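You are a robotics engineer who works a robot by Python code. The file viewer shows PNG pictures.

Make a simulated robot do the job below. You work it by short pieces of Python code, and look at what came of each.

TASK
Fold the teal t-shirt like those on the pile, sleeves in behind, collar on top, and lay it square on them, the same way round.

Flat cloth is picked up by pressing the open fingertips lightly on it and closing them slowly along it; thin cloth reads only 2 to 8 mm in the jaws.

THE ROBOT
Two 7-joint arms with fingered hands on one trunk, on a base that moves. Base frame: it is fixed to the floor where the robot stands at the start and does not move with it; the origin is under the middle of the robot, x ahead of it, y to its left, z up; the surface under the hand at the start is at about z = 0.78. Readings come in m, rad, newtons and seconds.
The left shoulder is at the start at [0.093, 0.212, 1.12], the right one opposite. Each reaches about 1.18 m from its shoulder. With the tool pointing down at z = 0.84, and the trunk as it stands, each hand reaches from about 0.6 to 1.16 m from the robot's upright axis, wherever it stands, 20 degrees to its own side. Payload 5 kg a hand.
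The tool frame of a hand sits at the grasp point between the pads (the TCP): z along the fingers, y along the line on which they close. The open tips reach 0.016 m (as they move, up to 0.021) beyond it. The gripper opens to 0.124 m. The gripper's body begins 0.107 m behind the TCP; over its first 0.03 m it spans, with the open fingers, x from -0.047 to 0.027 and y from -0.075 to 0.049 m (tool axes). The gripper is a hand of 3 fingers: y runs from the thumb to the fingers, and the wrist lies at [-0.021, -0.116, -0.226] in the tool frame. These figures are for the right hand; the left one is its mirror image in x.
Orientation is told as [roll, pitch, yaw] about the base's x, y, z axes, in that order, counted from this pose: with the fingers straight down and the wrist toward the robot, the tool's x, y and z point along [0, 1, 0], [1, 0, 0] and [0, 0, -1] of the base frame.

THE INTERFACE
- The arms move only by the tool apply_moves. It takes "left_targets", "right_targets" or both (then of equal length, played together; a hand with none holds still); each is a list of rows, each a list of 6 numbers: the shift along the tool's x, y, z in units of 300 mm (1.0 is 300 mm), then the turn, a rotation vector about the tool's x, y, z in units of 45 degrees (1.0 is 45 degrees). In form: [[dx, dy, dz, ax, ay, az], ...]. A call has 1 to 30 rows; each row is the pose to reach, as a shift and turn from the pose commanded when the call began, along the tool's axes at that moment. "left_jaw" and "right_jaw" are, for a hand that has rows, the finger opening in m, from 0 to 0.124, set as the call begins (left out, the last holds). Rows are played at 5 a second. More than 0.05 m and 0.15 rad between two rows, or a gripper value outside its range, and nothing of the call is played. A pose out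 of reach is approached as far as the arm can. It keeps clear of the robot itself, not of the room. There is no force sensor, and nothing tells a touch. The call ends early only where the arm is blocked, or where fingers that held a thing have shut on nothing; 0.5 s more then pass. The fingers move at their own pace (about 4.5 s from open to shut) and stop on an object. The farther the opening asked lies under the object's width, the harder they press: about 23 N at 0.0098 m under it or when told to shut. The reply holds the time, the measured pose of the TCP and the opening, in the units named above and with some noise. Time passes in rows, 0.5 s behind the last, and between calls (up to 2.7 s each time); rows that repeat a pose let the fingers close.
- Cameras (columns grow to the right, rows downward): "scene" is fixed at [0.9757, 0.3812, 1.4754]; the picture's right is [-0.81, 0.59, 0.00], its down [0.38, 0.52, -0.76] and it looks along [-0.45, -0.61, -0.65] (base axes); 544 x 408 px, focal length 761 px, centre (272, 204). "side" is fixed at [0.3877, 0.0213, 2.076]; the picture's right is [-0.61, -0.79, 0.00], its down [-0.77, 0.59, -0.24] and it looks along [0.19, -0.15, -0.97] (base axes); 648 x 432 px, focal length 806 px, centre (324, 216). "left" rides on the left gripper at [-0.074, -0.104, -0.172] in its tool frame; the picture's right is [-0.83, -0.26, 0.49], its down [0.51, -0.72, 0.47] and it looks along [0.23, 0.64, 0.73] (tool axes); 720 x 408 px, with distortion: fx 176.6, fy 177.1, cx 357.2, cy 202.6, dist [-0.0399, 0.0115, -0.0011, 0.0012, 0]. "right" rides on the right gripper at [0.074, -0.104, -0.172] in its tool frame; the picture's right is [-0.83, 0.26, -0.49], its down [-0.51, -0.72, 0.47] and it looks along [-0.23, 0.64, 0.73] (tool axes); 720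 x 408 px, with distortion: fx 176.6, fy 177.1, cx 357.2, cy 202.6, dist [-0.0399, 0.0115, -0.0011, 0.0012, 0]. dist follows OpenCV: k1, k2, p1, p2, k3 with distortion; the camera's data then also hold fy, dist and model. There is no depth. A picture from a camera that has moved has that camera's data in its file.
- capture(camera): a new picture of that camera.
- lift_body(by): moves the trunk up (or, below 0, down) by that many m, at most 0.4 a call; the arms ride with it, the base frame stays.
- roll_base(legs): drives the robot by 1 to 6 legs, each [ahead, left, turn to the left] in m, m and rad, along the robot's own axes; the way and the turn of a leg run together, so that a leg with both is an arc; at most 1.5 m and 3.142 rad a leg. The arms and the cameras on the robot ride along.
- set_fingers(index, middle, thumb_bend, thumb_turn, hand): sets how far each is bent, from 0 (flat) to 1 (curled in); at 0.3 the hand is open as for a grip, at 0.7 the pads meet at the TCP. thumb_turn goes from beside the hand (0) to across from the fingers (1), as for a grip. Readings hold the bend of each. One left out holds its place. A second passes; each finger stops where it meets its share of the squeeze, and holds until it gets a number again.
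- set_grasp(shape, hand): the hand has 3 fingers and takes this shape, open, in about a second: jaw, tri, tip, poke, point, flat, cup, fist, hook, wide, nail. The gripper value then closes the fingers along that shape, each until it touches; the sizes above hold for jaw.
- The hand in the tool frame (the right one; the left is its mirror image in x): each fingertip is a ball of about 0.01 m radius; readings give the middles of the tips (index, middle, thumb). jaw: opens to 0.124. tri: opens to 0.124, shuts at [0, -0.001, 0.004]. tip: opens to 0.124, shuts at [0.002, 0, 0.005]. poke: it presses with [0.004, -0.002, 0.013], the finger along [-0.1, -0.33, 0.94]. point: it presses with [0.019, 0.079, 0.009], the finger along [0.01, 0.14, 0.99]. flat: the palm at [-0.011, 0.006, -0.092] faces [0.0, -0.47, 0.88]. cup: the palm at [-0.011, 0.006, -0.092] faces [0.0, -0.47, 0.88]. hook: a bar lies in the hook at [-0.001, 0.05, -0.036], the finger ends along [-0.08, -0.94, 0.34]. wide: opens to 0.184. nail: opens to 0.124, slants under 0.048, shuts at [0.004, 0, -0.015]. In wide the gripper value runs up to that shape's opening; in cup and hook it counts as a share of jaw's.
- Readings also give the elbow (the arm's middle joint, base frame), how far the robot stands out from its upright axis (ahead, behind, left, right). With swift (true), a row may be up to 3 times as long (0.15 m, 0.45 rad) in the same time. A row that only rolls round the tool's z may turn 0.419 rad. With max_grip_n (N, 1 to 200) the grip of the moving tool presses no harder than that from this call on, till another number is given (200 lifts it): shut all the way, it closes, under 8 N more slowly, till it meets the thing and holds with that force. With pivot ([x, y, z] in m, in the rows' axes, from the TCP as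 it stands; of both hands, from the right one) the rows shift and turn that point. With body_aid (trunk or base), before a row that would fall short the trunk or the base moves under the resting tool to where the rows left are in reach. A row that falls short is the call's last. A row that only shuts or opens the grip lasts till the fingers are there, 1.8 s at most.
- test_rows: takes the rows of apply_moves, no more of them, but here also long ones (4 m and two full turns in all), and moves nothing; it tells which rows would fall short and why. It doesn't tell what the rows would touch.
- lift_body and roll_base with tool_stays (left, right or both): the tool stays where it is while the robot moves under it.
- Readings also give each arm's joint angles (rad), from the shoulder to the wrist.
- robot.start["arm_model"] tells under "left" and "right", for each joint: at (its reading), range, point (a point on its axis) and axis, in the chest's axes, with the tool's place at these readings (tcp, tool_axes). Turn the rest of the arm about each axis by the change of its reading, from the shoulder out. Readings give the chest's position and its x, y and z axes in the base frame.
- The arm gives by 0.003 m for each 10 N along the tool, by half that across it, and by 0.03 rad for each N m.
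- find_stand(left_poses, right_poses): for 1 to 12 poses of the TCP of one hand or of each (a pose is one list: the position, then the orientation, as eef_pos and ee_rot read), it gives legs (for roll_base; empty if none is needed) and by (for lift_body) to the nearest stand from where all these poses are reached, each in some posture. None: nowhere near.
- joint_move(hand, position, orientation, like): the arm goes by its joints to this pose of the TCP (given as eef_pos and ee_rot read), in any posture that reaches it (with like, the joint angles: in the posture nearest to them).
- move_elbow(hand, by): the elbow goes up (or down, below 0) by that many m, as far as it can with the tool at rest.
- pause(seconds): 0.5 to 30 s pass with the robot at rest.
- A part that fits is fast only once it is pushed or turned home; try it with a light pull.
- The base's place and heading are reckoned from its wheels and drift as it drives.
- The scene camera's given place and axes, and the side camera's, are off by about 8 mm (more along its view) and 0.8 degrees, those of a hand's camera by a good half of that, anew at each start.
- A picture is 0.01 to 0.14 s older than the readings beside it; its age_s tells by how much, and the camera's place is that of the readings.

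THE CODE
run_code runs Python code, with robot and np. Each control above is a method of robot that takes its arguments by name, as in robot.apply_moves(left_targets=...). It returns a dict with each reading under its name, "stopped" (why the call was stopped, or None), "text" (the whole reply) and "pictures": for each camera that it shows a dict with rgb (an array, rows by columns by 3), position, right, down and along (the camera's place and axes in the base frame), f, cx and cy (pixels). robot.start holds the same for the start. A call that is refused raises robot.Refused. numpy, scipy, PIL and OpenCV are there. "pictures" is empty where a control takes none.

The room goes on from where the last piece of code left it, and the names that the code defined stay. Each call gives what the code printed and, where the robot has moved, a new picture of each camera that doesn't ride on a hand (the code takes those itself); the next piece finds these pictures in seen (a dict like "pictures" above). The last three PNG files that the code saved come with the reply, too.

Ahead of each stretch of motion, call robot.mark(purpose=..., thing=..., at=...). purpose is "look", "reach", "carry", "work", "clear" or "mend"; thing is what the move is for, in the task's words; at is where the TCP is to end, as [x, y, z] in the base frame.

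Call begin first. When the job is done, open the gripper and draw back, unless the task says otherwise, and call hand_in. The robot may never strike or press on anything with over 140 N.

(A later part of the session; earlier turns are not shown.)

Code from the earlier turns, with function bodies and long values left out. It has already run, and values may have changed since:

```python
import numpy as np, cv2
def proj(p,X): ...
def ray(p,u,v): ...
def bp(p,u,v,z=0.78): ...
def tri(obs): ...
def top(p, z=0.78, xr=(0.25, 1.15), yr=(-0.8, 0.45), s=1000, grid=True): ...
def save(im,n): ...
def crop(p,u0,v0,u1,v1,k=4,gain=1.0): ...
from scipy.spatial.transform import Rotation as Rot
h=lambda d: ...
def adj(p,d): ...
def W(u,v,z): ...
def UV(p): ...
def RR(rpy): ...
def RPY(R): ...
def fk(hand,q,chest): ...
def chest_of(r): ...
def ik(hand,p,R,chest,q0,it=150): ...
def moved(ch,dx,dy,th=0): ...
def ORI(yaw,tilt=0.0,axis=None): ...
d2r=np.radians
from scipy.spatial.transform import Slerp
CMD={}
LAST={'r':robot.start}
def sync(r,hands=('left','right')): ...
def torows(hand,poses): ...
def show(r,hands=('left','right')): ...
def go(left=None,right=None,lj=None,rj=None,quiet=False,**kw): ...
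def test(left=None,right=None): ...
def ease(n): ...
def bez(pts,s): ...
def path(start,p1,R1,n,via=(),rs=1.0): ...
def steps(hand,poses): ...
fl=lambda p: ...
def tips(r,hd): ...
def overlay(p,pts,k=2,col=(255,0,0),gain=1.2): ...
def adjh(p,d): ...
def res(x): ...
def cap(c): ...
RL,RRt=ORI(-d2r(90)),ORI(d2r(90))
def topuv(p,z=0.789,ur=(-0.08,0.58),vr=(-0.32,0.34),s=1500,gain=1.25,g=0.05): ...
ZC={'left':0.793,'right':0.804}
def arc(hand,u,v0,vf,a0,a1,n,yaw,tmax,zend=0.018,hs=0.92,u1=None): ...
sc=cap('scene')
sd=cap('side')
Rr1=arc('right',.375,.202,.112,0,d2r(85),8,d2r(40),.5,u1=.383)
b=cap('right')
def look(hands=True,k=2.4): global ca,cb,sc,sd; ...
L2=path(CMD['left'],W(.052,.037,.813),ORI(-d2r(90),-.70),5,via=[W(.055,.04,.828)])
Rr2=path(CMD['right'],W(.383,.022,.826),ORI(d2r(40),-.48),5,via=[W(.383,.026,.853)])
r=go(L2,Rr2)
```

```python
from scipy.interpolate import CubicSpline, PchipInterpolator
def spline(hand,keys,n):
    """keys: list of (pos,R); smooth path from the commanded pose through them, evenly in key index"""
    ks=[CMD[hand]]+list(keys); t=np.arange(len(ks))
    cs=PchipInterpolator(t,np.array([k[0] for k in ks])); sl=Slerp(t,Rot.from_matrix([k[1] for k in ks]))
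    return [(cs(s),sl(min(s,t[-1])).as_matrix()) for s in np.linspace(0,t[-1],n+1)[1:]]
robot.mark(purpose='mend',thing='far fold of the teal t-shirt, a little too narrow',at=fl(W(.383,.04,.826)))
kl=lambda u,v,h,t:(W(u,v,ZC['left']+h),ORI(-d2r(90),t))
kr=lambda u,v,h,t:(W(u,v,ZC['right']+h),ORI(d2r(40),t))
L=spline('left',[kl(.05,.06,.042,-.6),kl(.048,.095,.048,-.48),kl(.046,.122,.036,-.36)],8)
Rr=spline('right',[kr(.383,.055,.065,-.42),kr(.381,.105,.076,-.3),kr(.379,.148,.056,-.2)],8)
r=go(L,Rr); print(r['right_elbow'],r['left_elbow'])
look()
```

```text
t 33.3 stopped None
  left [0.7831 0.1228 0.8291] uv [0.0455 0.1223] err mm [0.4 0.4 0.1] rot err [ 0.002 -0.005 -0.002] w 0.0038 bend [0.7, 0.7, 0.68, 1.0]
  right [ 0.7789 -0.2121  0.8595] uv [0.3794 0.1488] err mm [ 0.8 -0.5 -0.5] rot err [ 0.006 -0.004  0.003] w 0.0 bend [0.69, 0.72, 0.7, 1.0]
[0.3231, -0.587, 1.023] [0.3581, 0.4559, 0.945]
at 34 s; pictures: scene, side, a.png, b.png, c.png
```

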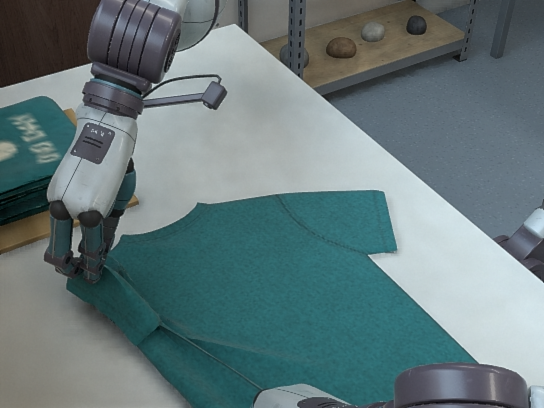

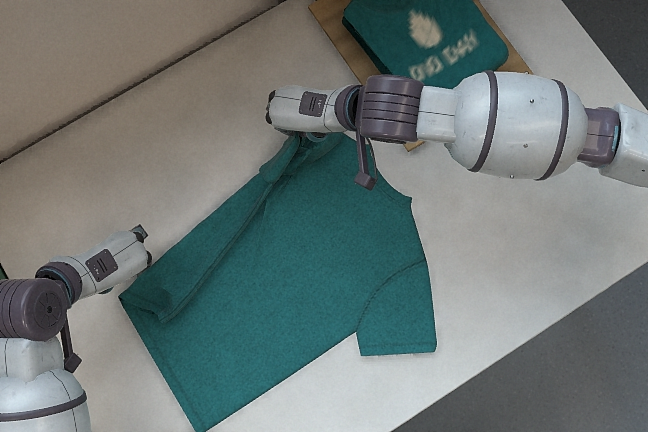

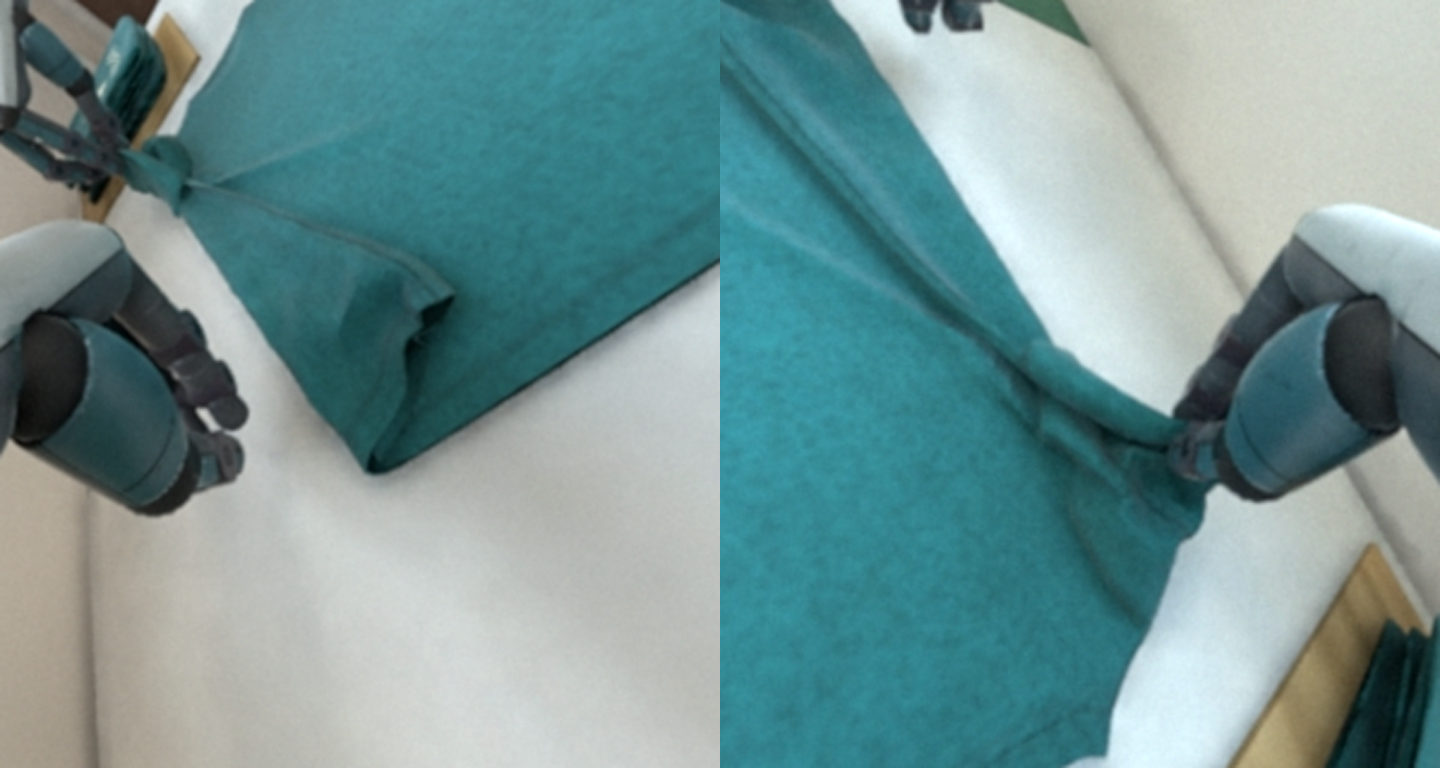

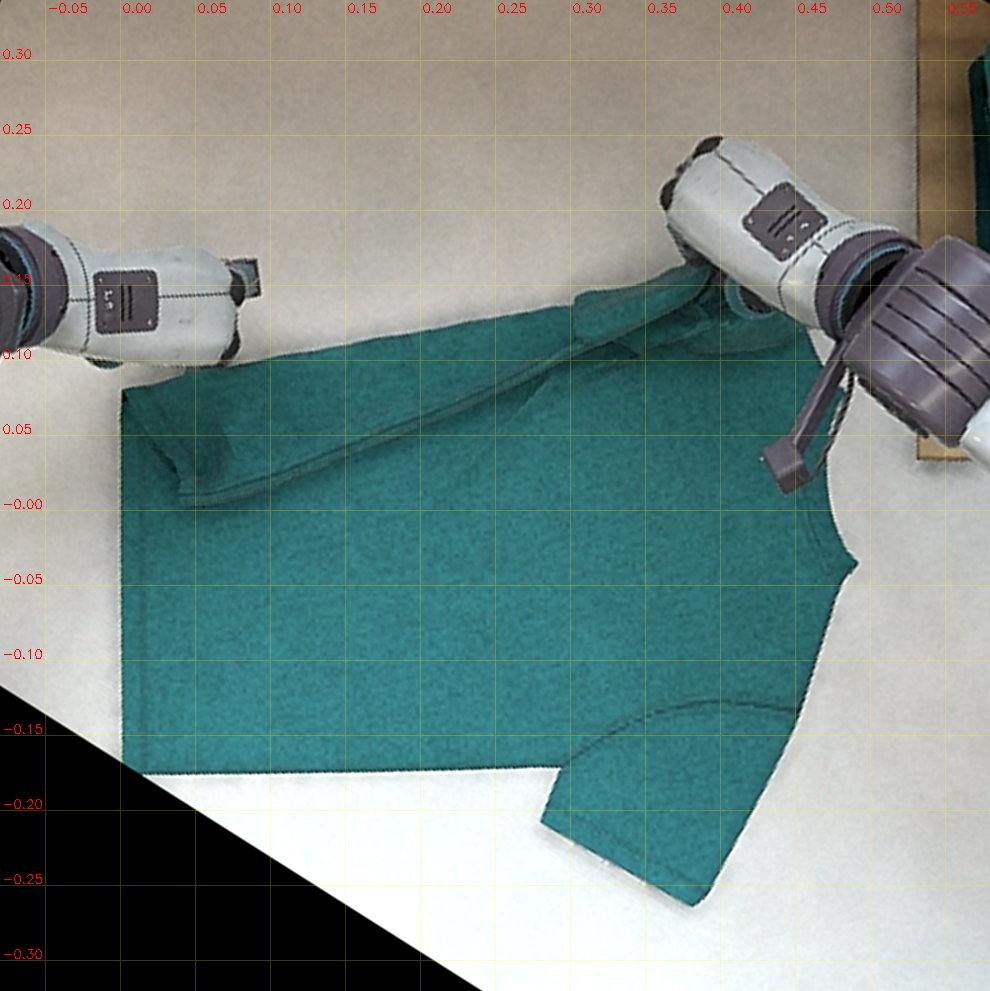

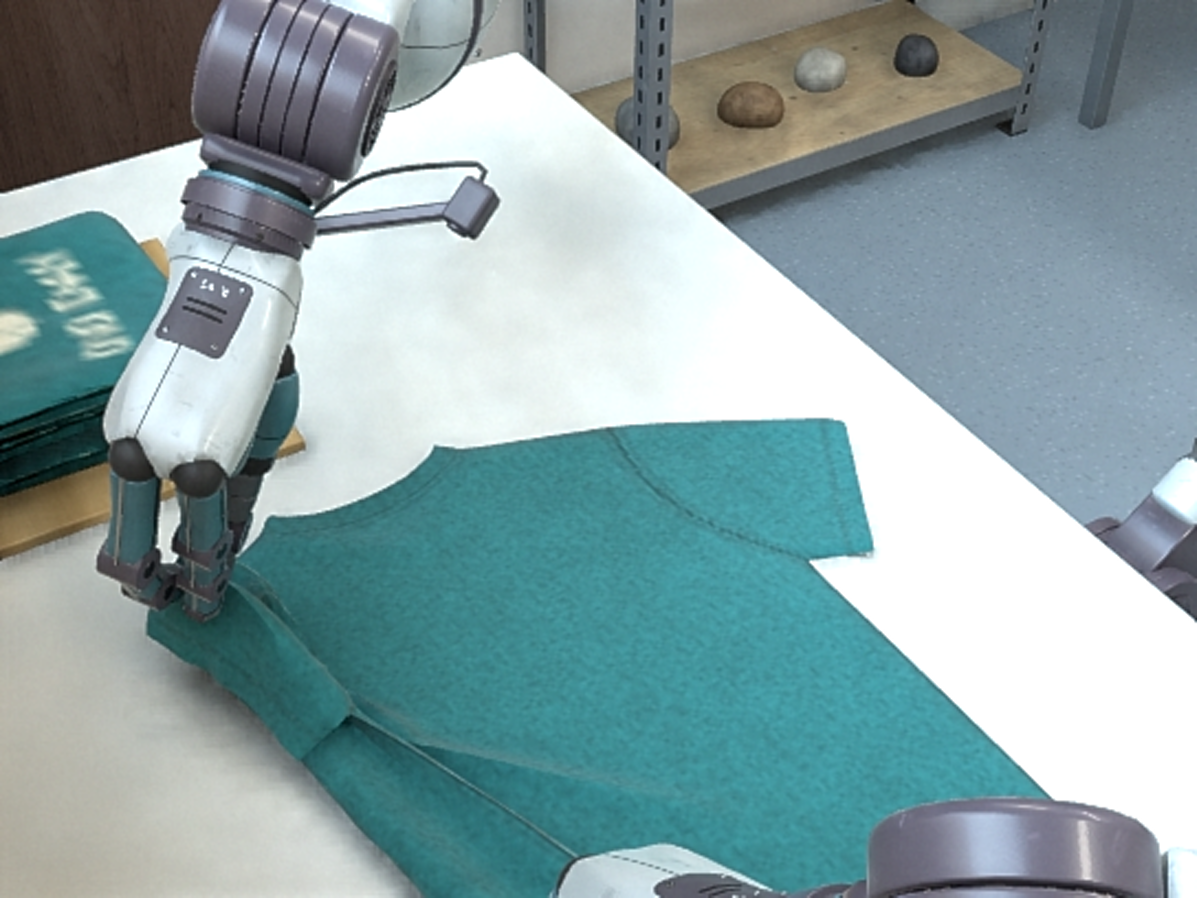

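```python
robot.mark(purpose='work',thing='fold the far side and sleeve of the teal t-shirt in',at=fl(W(.381,.04,.828)))
Rr=spline('right',[kr(.38,.108,.060,-.3),kr(.381,.068,.048,-.42),kr(.381,.040,.026,-.5)],8)
r=go(None,Rr); print(r['right_elbow'],r['left_elbow'])
look()
```

```text
t 36.3 stopped None
  right [ 0.6716 -0.2041  0.8298] uv [0.3813 0.0412] err mm [ 1.2 -0.4 -0.2] rot err [ 0.002 -0.002 -0.002] w 0.0 bend [0.69, 0.72, 0.7, 1.0]
[0.234, -0.64, 0.9851] [0.359, 0.4559, 0.945]
at 36 s; pictures: scene, side, a.png, b.png, c.png
```

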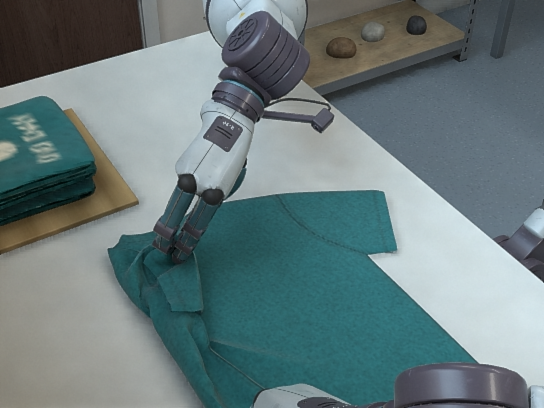

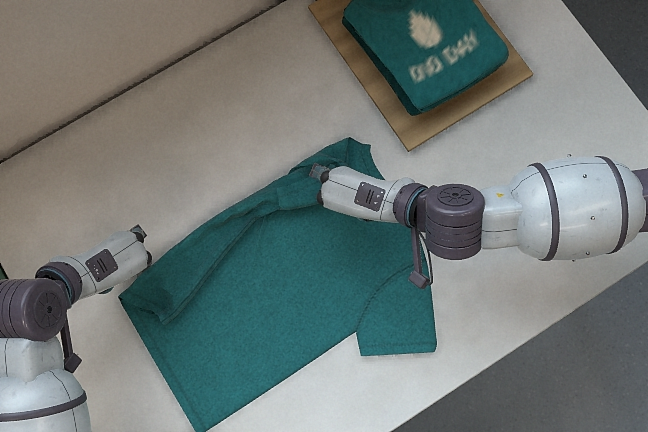

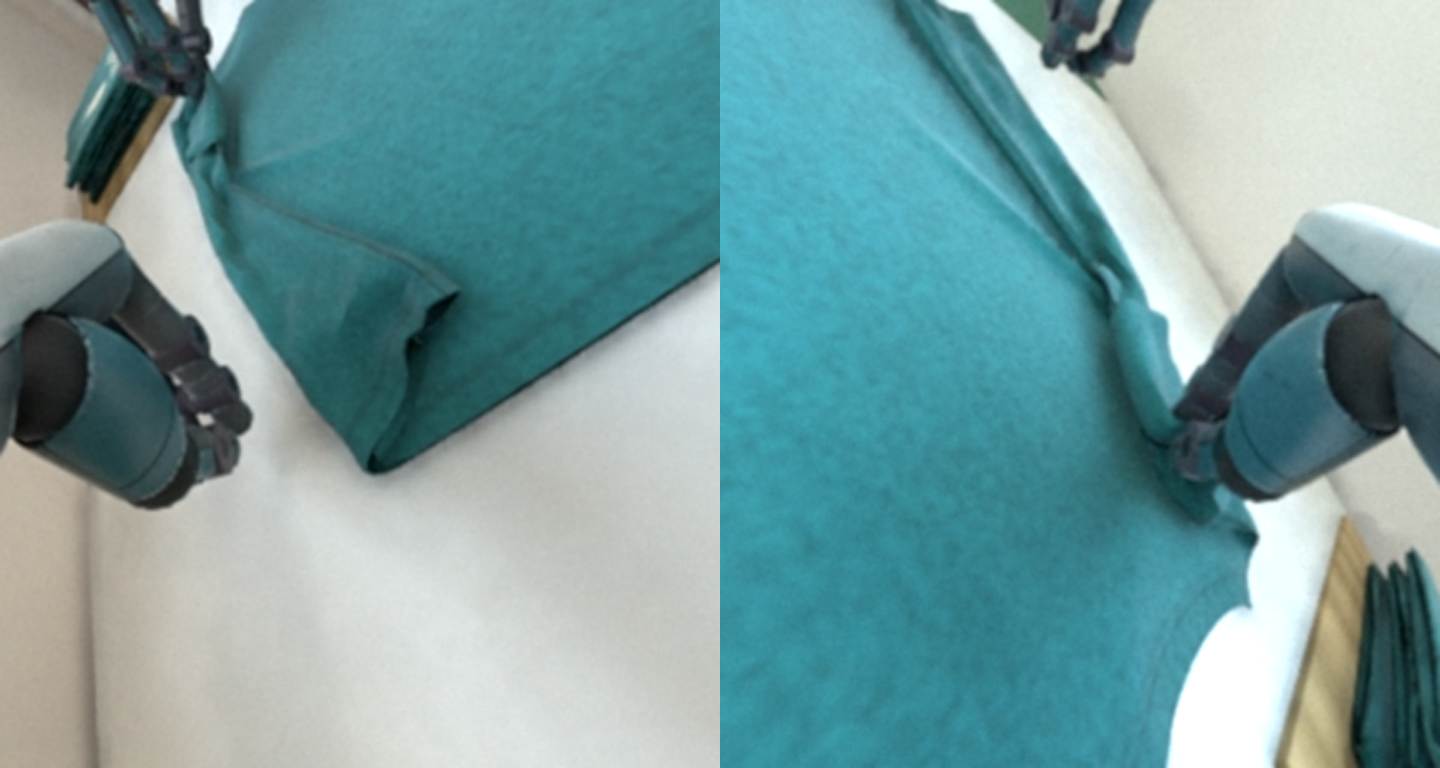

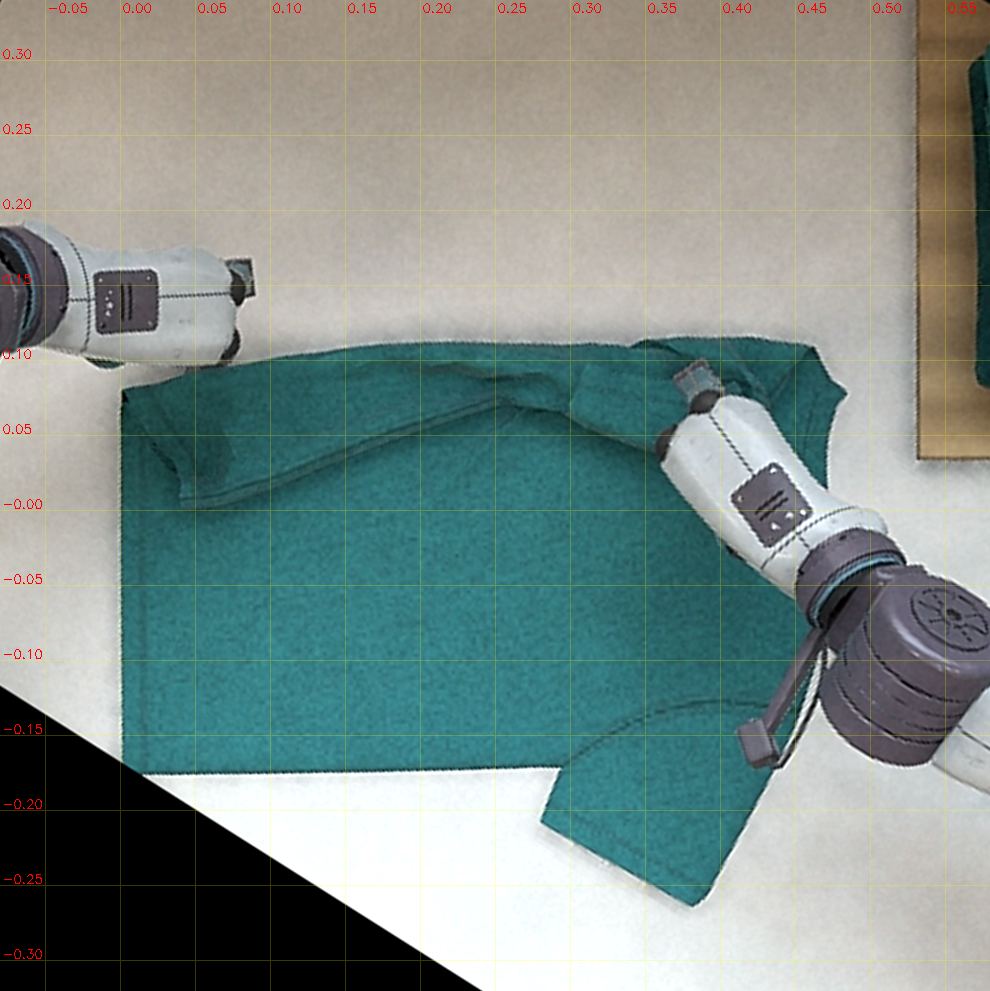

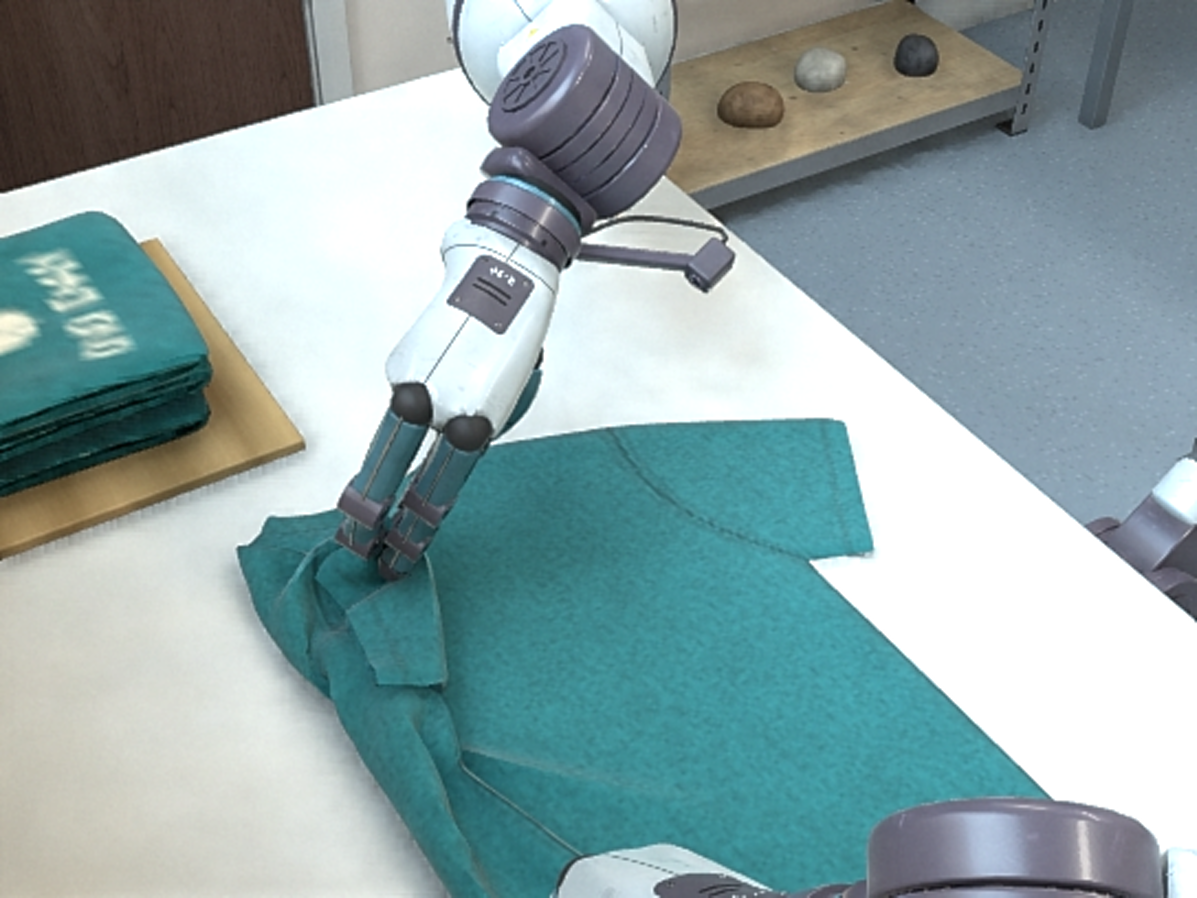

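```python
def fromtop(p,c,r_,z=0.789,ur=(-0.08,0.58),vr=(-0.32,0.34),s=1500):
    return (p,*proj(p,W(ur[0]+c/s,vr[1]-r_/s,z)))
def T3(obs):
    X,e=tri(obs); return np.r_[UV(X),X[2]].round(4),e
print('corner',T3([(ca,260+457/2.4,60+292/2.4),fromtop(sd,179,505)]))
print('hem fold',T3([(ca,260+372/2.4,60+472/2.4),fromtop(sd,122,390)]))
print('hem mid',T3([(ca,260+405/2.4,60+342/2.4),fromtop(sd,178,470)]))
save(crop(ca,380,130,480,270,7,1.8),'a.png'); save(crop(sd,110,230,230,340,8,1.8),'b.png')
```

```text
corner (array([ 0.0406, -0.    ,  0.8017]), [0.0008, 0.0008])
hem fold (array([0.0025, 0.0776, 0.791 ]), [0.002, 0.002])
hem mid (array([0.0396, 0.0267, 0.7983]), [0.002, 0.002])
at 36 s; pictures: a.png, b.png
```

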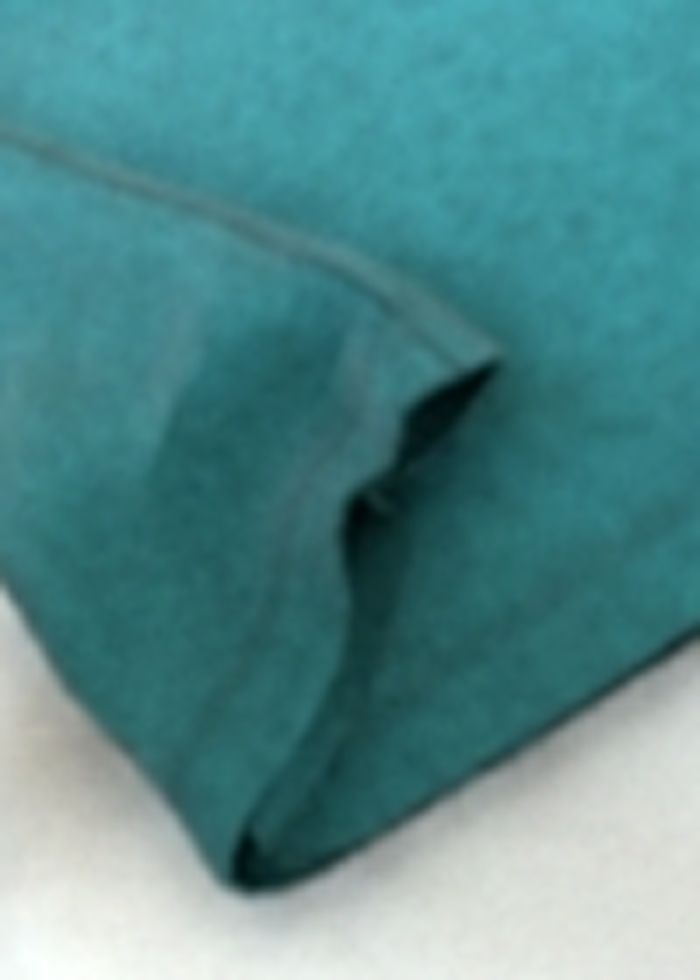

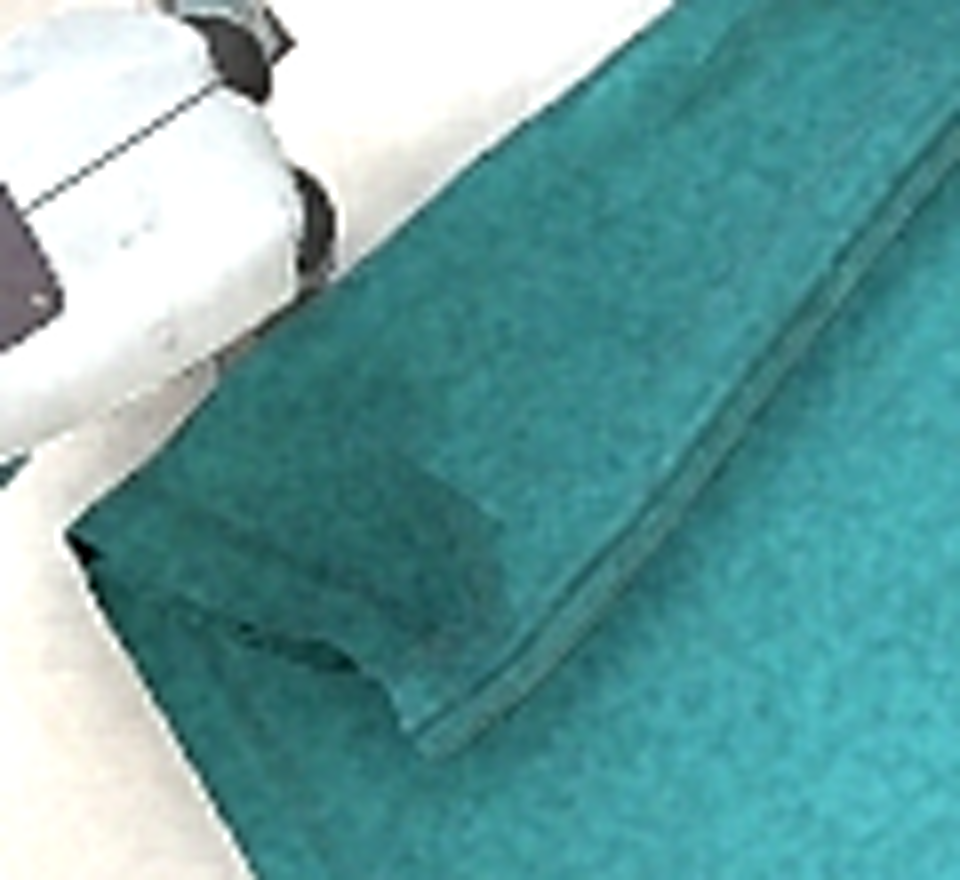

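```python
robot.mark(purpose='mend',thing='far hem corner of the teal t-shirt, which slipped out',at=fl(W(.056,.022,.797)))
L=spline('left',[(W(.052,.07,.85),ORI(-d2r(90),-.15)),(W(.056,.024,.835),RL),(W(.056,.022,.797),RL)],11)
r=go(L,None,0.06); print(r['left_fingertips'])
c1=cap('left')
L=[(W(.056-.016*min(1,(i+1)/10),.022,.7965),RL) for i in range(12)]
r=go(L,None,0.0); print(r['left_fingertips'])
look(); save(np.hstack([crop(c1,300,150,460,330,4.5,1.7),crop(ca,300,150,460,330,4.5,1.7)]),'a.png')
```

```text
t 39.5 stopped None
  left [0.6819 0.122  0.7972] uv [0.0556 0.0216] err mm [-0.3  0.4  0.2] rot err [-0.    -0.003  0.002] w 0.0608 bend [0.51, 0.51, 0.5, 1.0]
[[-0.009, 0.0399, 0.0045], [0.0162, 0.04, 0.0046], [0.0003, -0.0418, 0.0028]]
t 42.4 stopped None
  left [0.6832 0.1378 0.7975] uv [0.0398 0.0215] err mm [-0.5  0.3  1. ] rot err [-0.    -0.003  0.002] w 0.0 bend [0.7, 0.71, 0.7, 1.0]
[[-0.0093, 0.0055, 0.0052], [0.0158, 0.0036, 0.0054], [0.0012, -0.0105, 0.0038]]
at 43 s; pictures: scene, side, b.png, c.png, a.png
```

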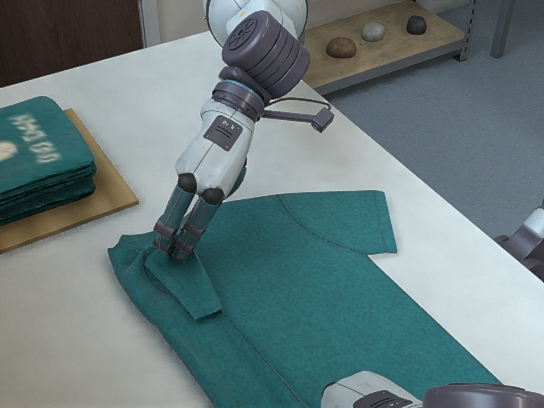

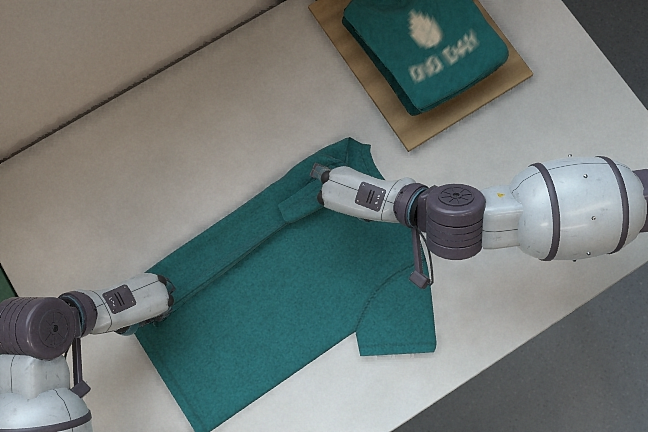

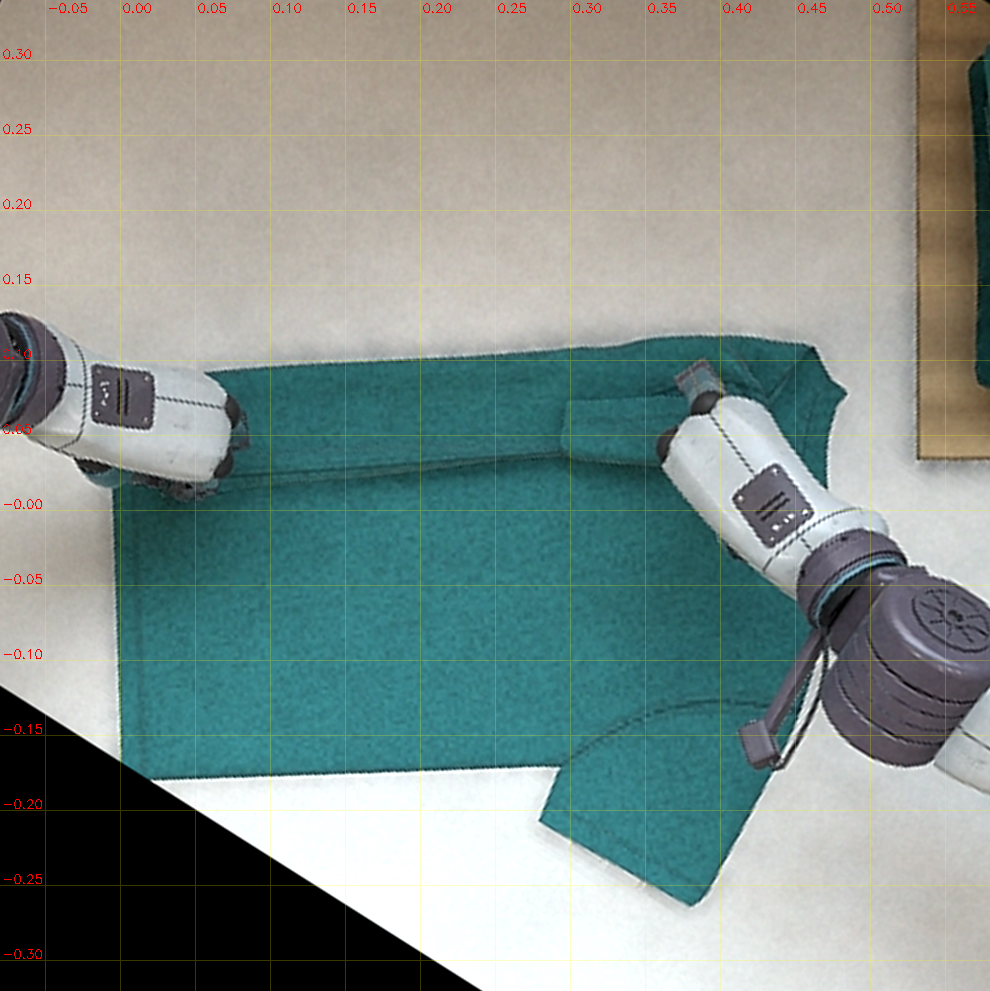

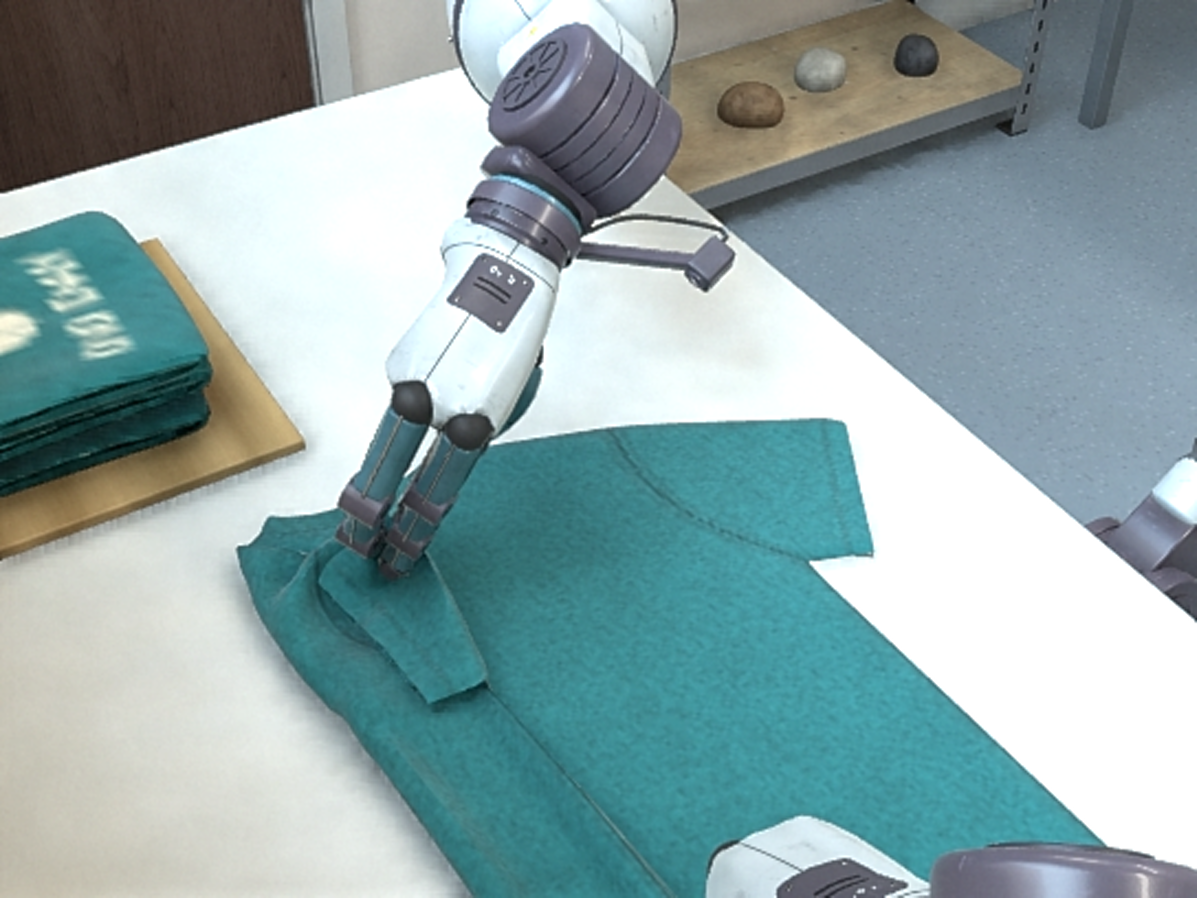

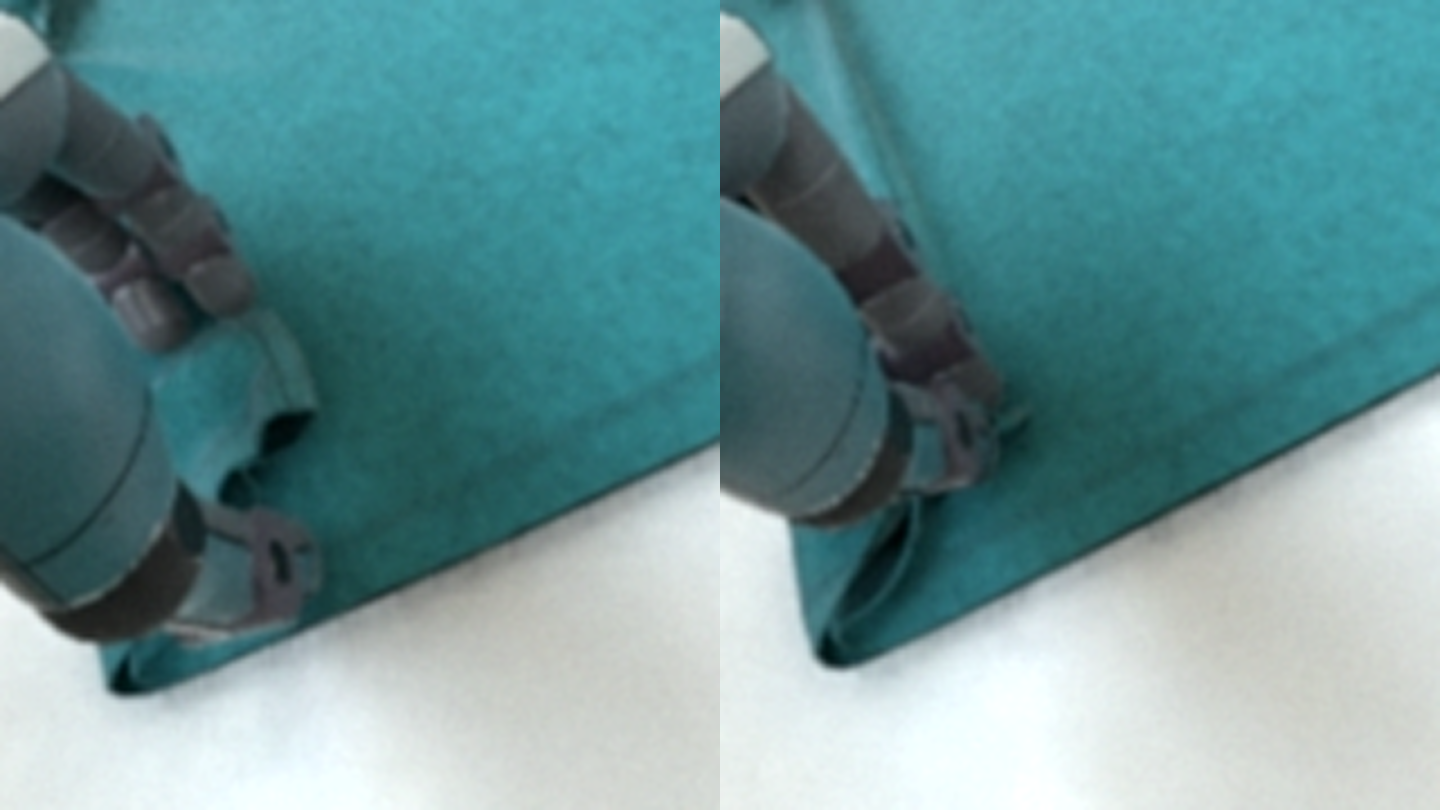

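```python
robot.mark(purpose='clear',thing='far flap of the teal t-shirt',at=fl(W(.381,.03,.85)))
pL,RLc=CMD['left']; pR,RRc=CMD['right']
L=[(W(.038,.024,z),RL) for z in (.803,.806,.807,.808,.810,.816,.826)]
Rr=[(pR-RRc[:,2]*d,RRc) for d in (0,0,0.001,0.003,0.007,0.014,0.026)]
r=go(L,Rr,0.045,0.06)
r=robot.lift_body(by=0.13); print(r['text']); sync(r); LAST['r']=r
look()
```

```text
t 44.5 stopped None
  left [0.6859 0.1396 0.8277] uv [0.0377 0.024 ] err mm [0.  0.3 1.7] rot err [-0.    -0.003  0.002] w 0.0458 bend [0.55, 0.56, 0.54, 1.0]
  right [ 0.6588 -0.2032  0.8529] uv [0.3816 0.0284] err mm [ 0.8 -0.6  0.1] rot err [ 0.002 -0.002 -0.002] w 0.0589 bend [0.51, 0.51, 0.51, 1.0]
t: 46.6
left_eef_pos: [0.6864, 0.1397, 0.9553]
left_ee_rot: [0.002, 0.004, -1.658]
left_width: 0.0458
left_shape: jaw
left_bend: [0.55, 0.56, 0.54, 1.0]
left_fingertips: [[-0.0068, 0.0325, 0.0052], [0.0159, 0.0317, 0.0048], [-0.0002, -0.034, 0.0029]]
left_joint angles: [1.405, 0.56, -0.63, 1.44, 1.508, -1.679, -1.019]
left_elbow: [0.337, 0.4191, 1.0251]
right_eef_pos: [0.6588, -0.2033, 0.9816]
right_ee_rot: [-0.333, -0.379, 0.67]
right_width: 0.0589
right_shape: jaw
right_bend: [0.51, 0.51, 0.51, 1.0]
right_fingertips: [[0.0088, 0.0399, 0.0061], [-0.0151, 0.0392, 0.0055], [0.0003, -0.0409, 0.0037]]
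right_joint angles: [1.143, 0.908, -0.728, 2.14, 0.559, -0.986, 0.318]
right_elbow: [0.201, -0.603, 1.02]
trunk travel left (down, up): [-0.441, 0.122]
robot x, y, heading: [-0.0878, -0.0286, 0.002]
stands out: [0.86, 0.26, 0.54, 0.67]
chest position: [-0.0338, -0.029, 1.256]
chest axes: [[0.8944, 0.0003, -0.4473], [-0.0003, 1.0, 0.0], [0.4473, 0.0002, 0.8944]]
at 47 s; pictures: scene, side, a.png, b.png, c.png
```

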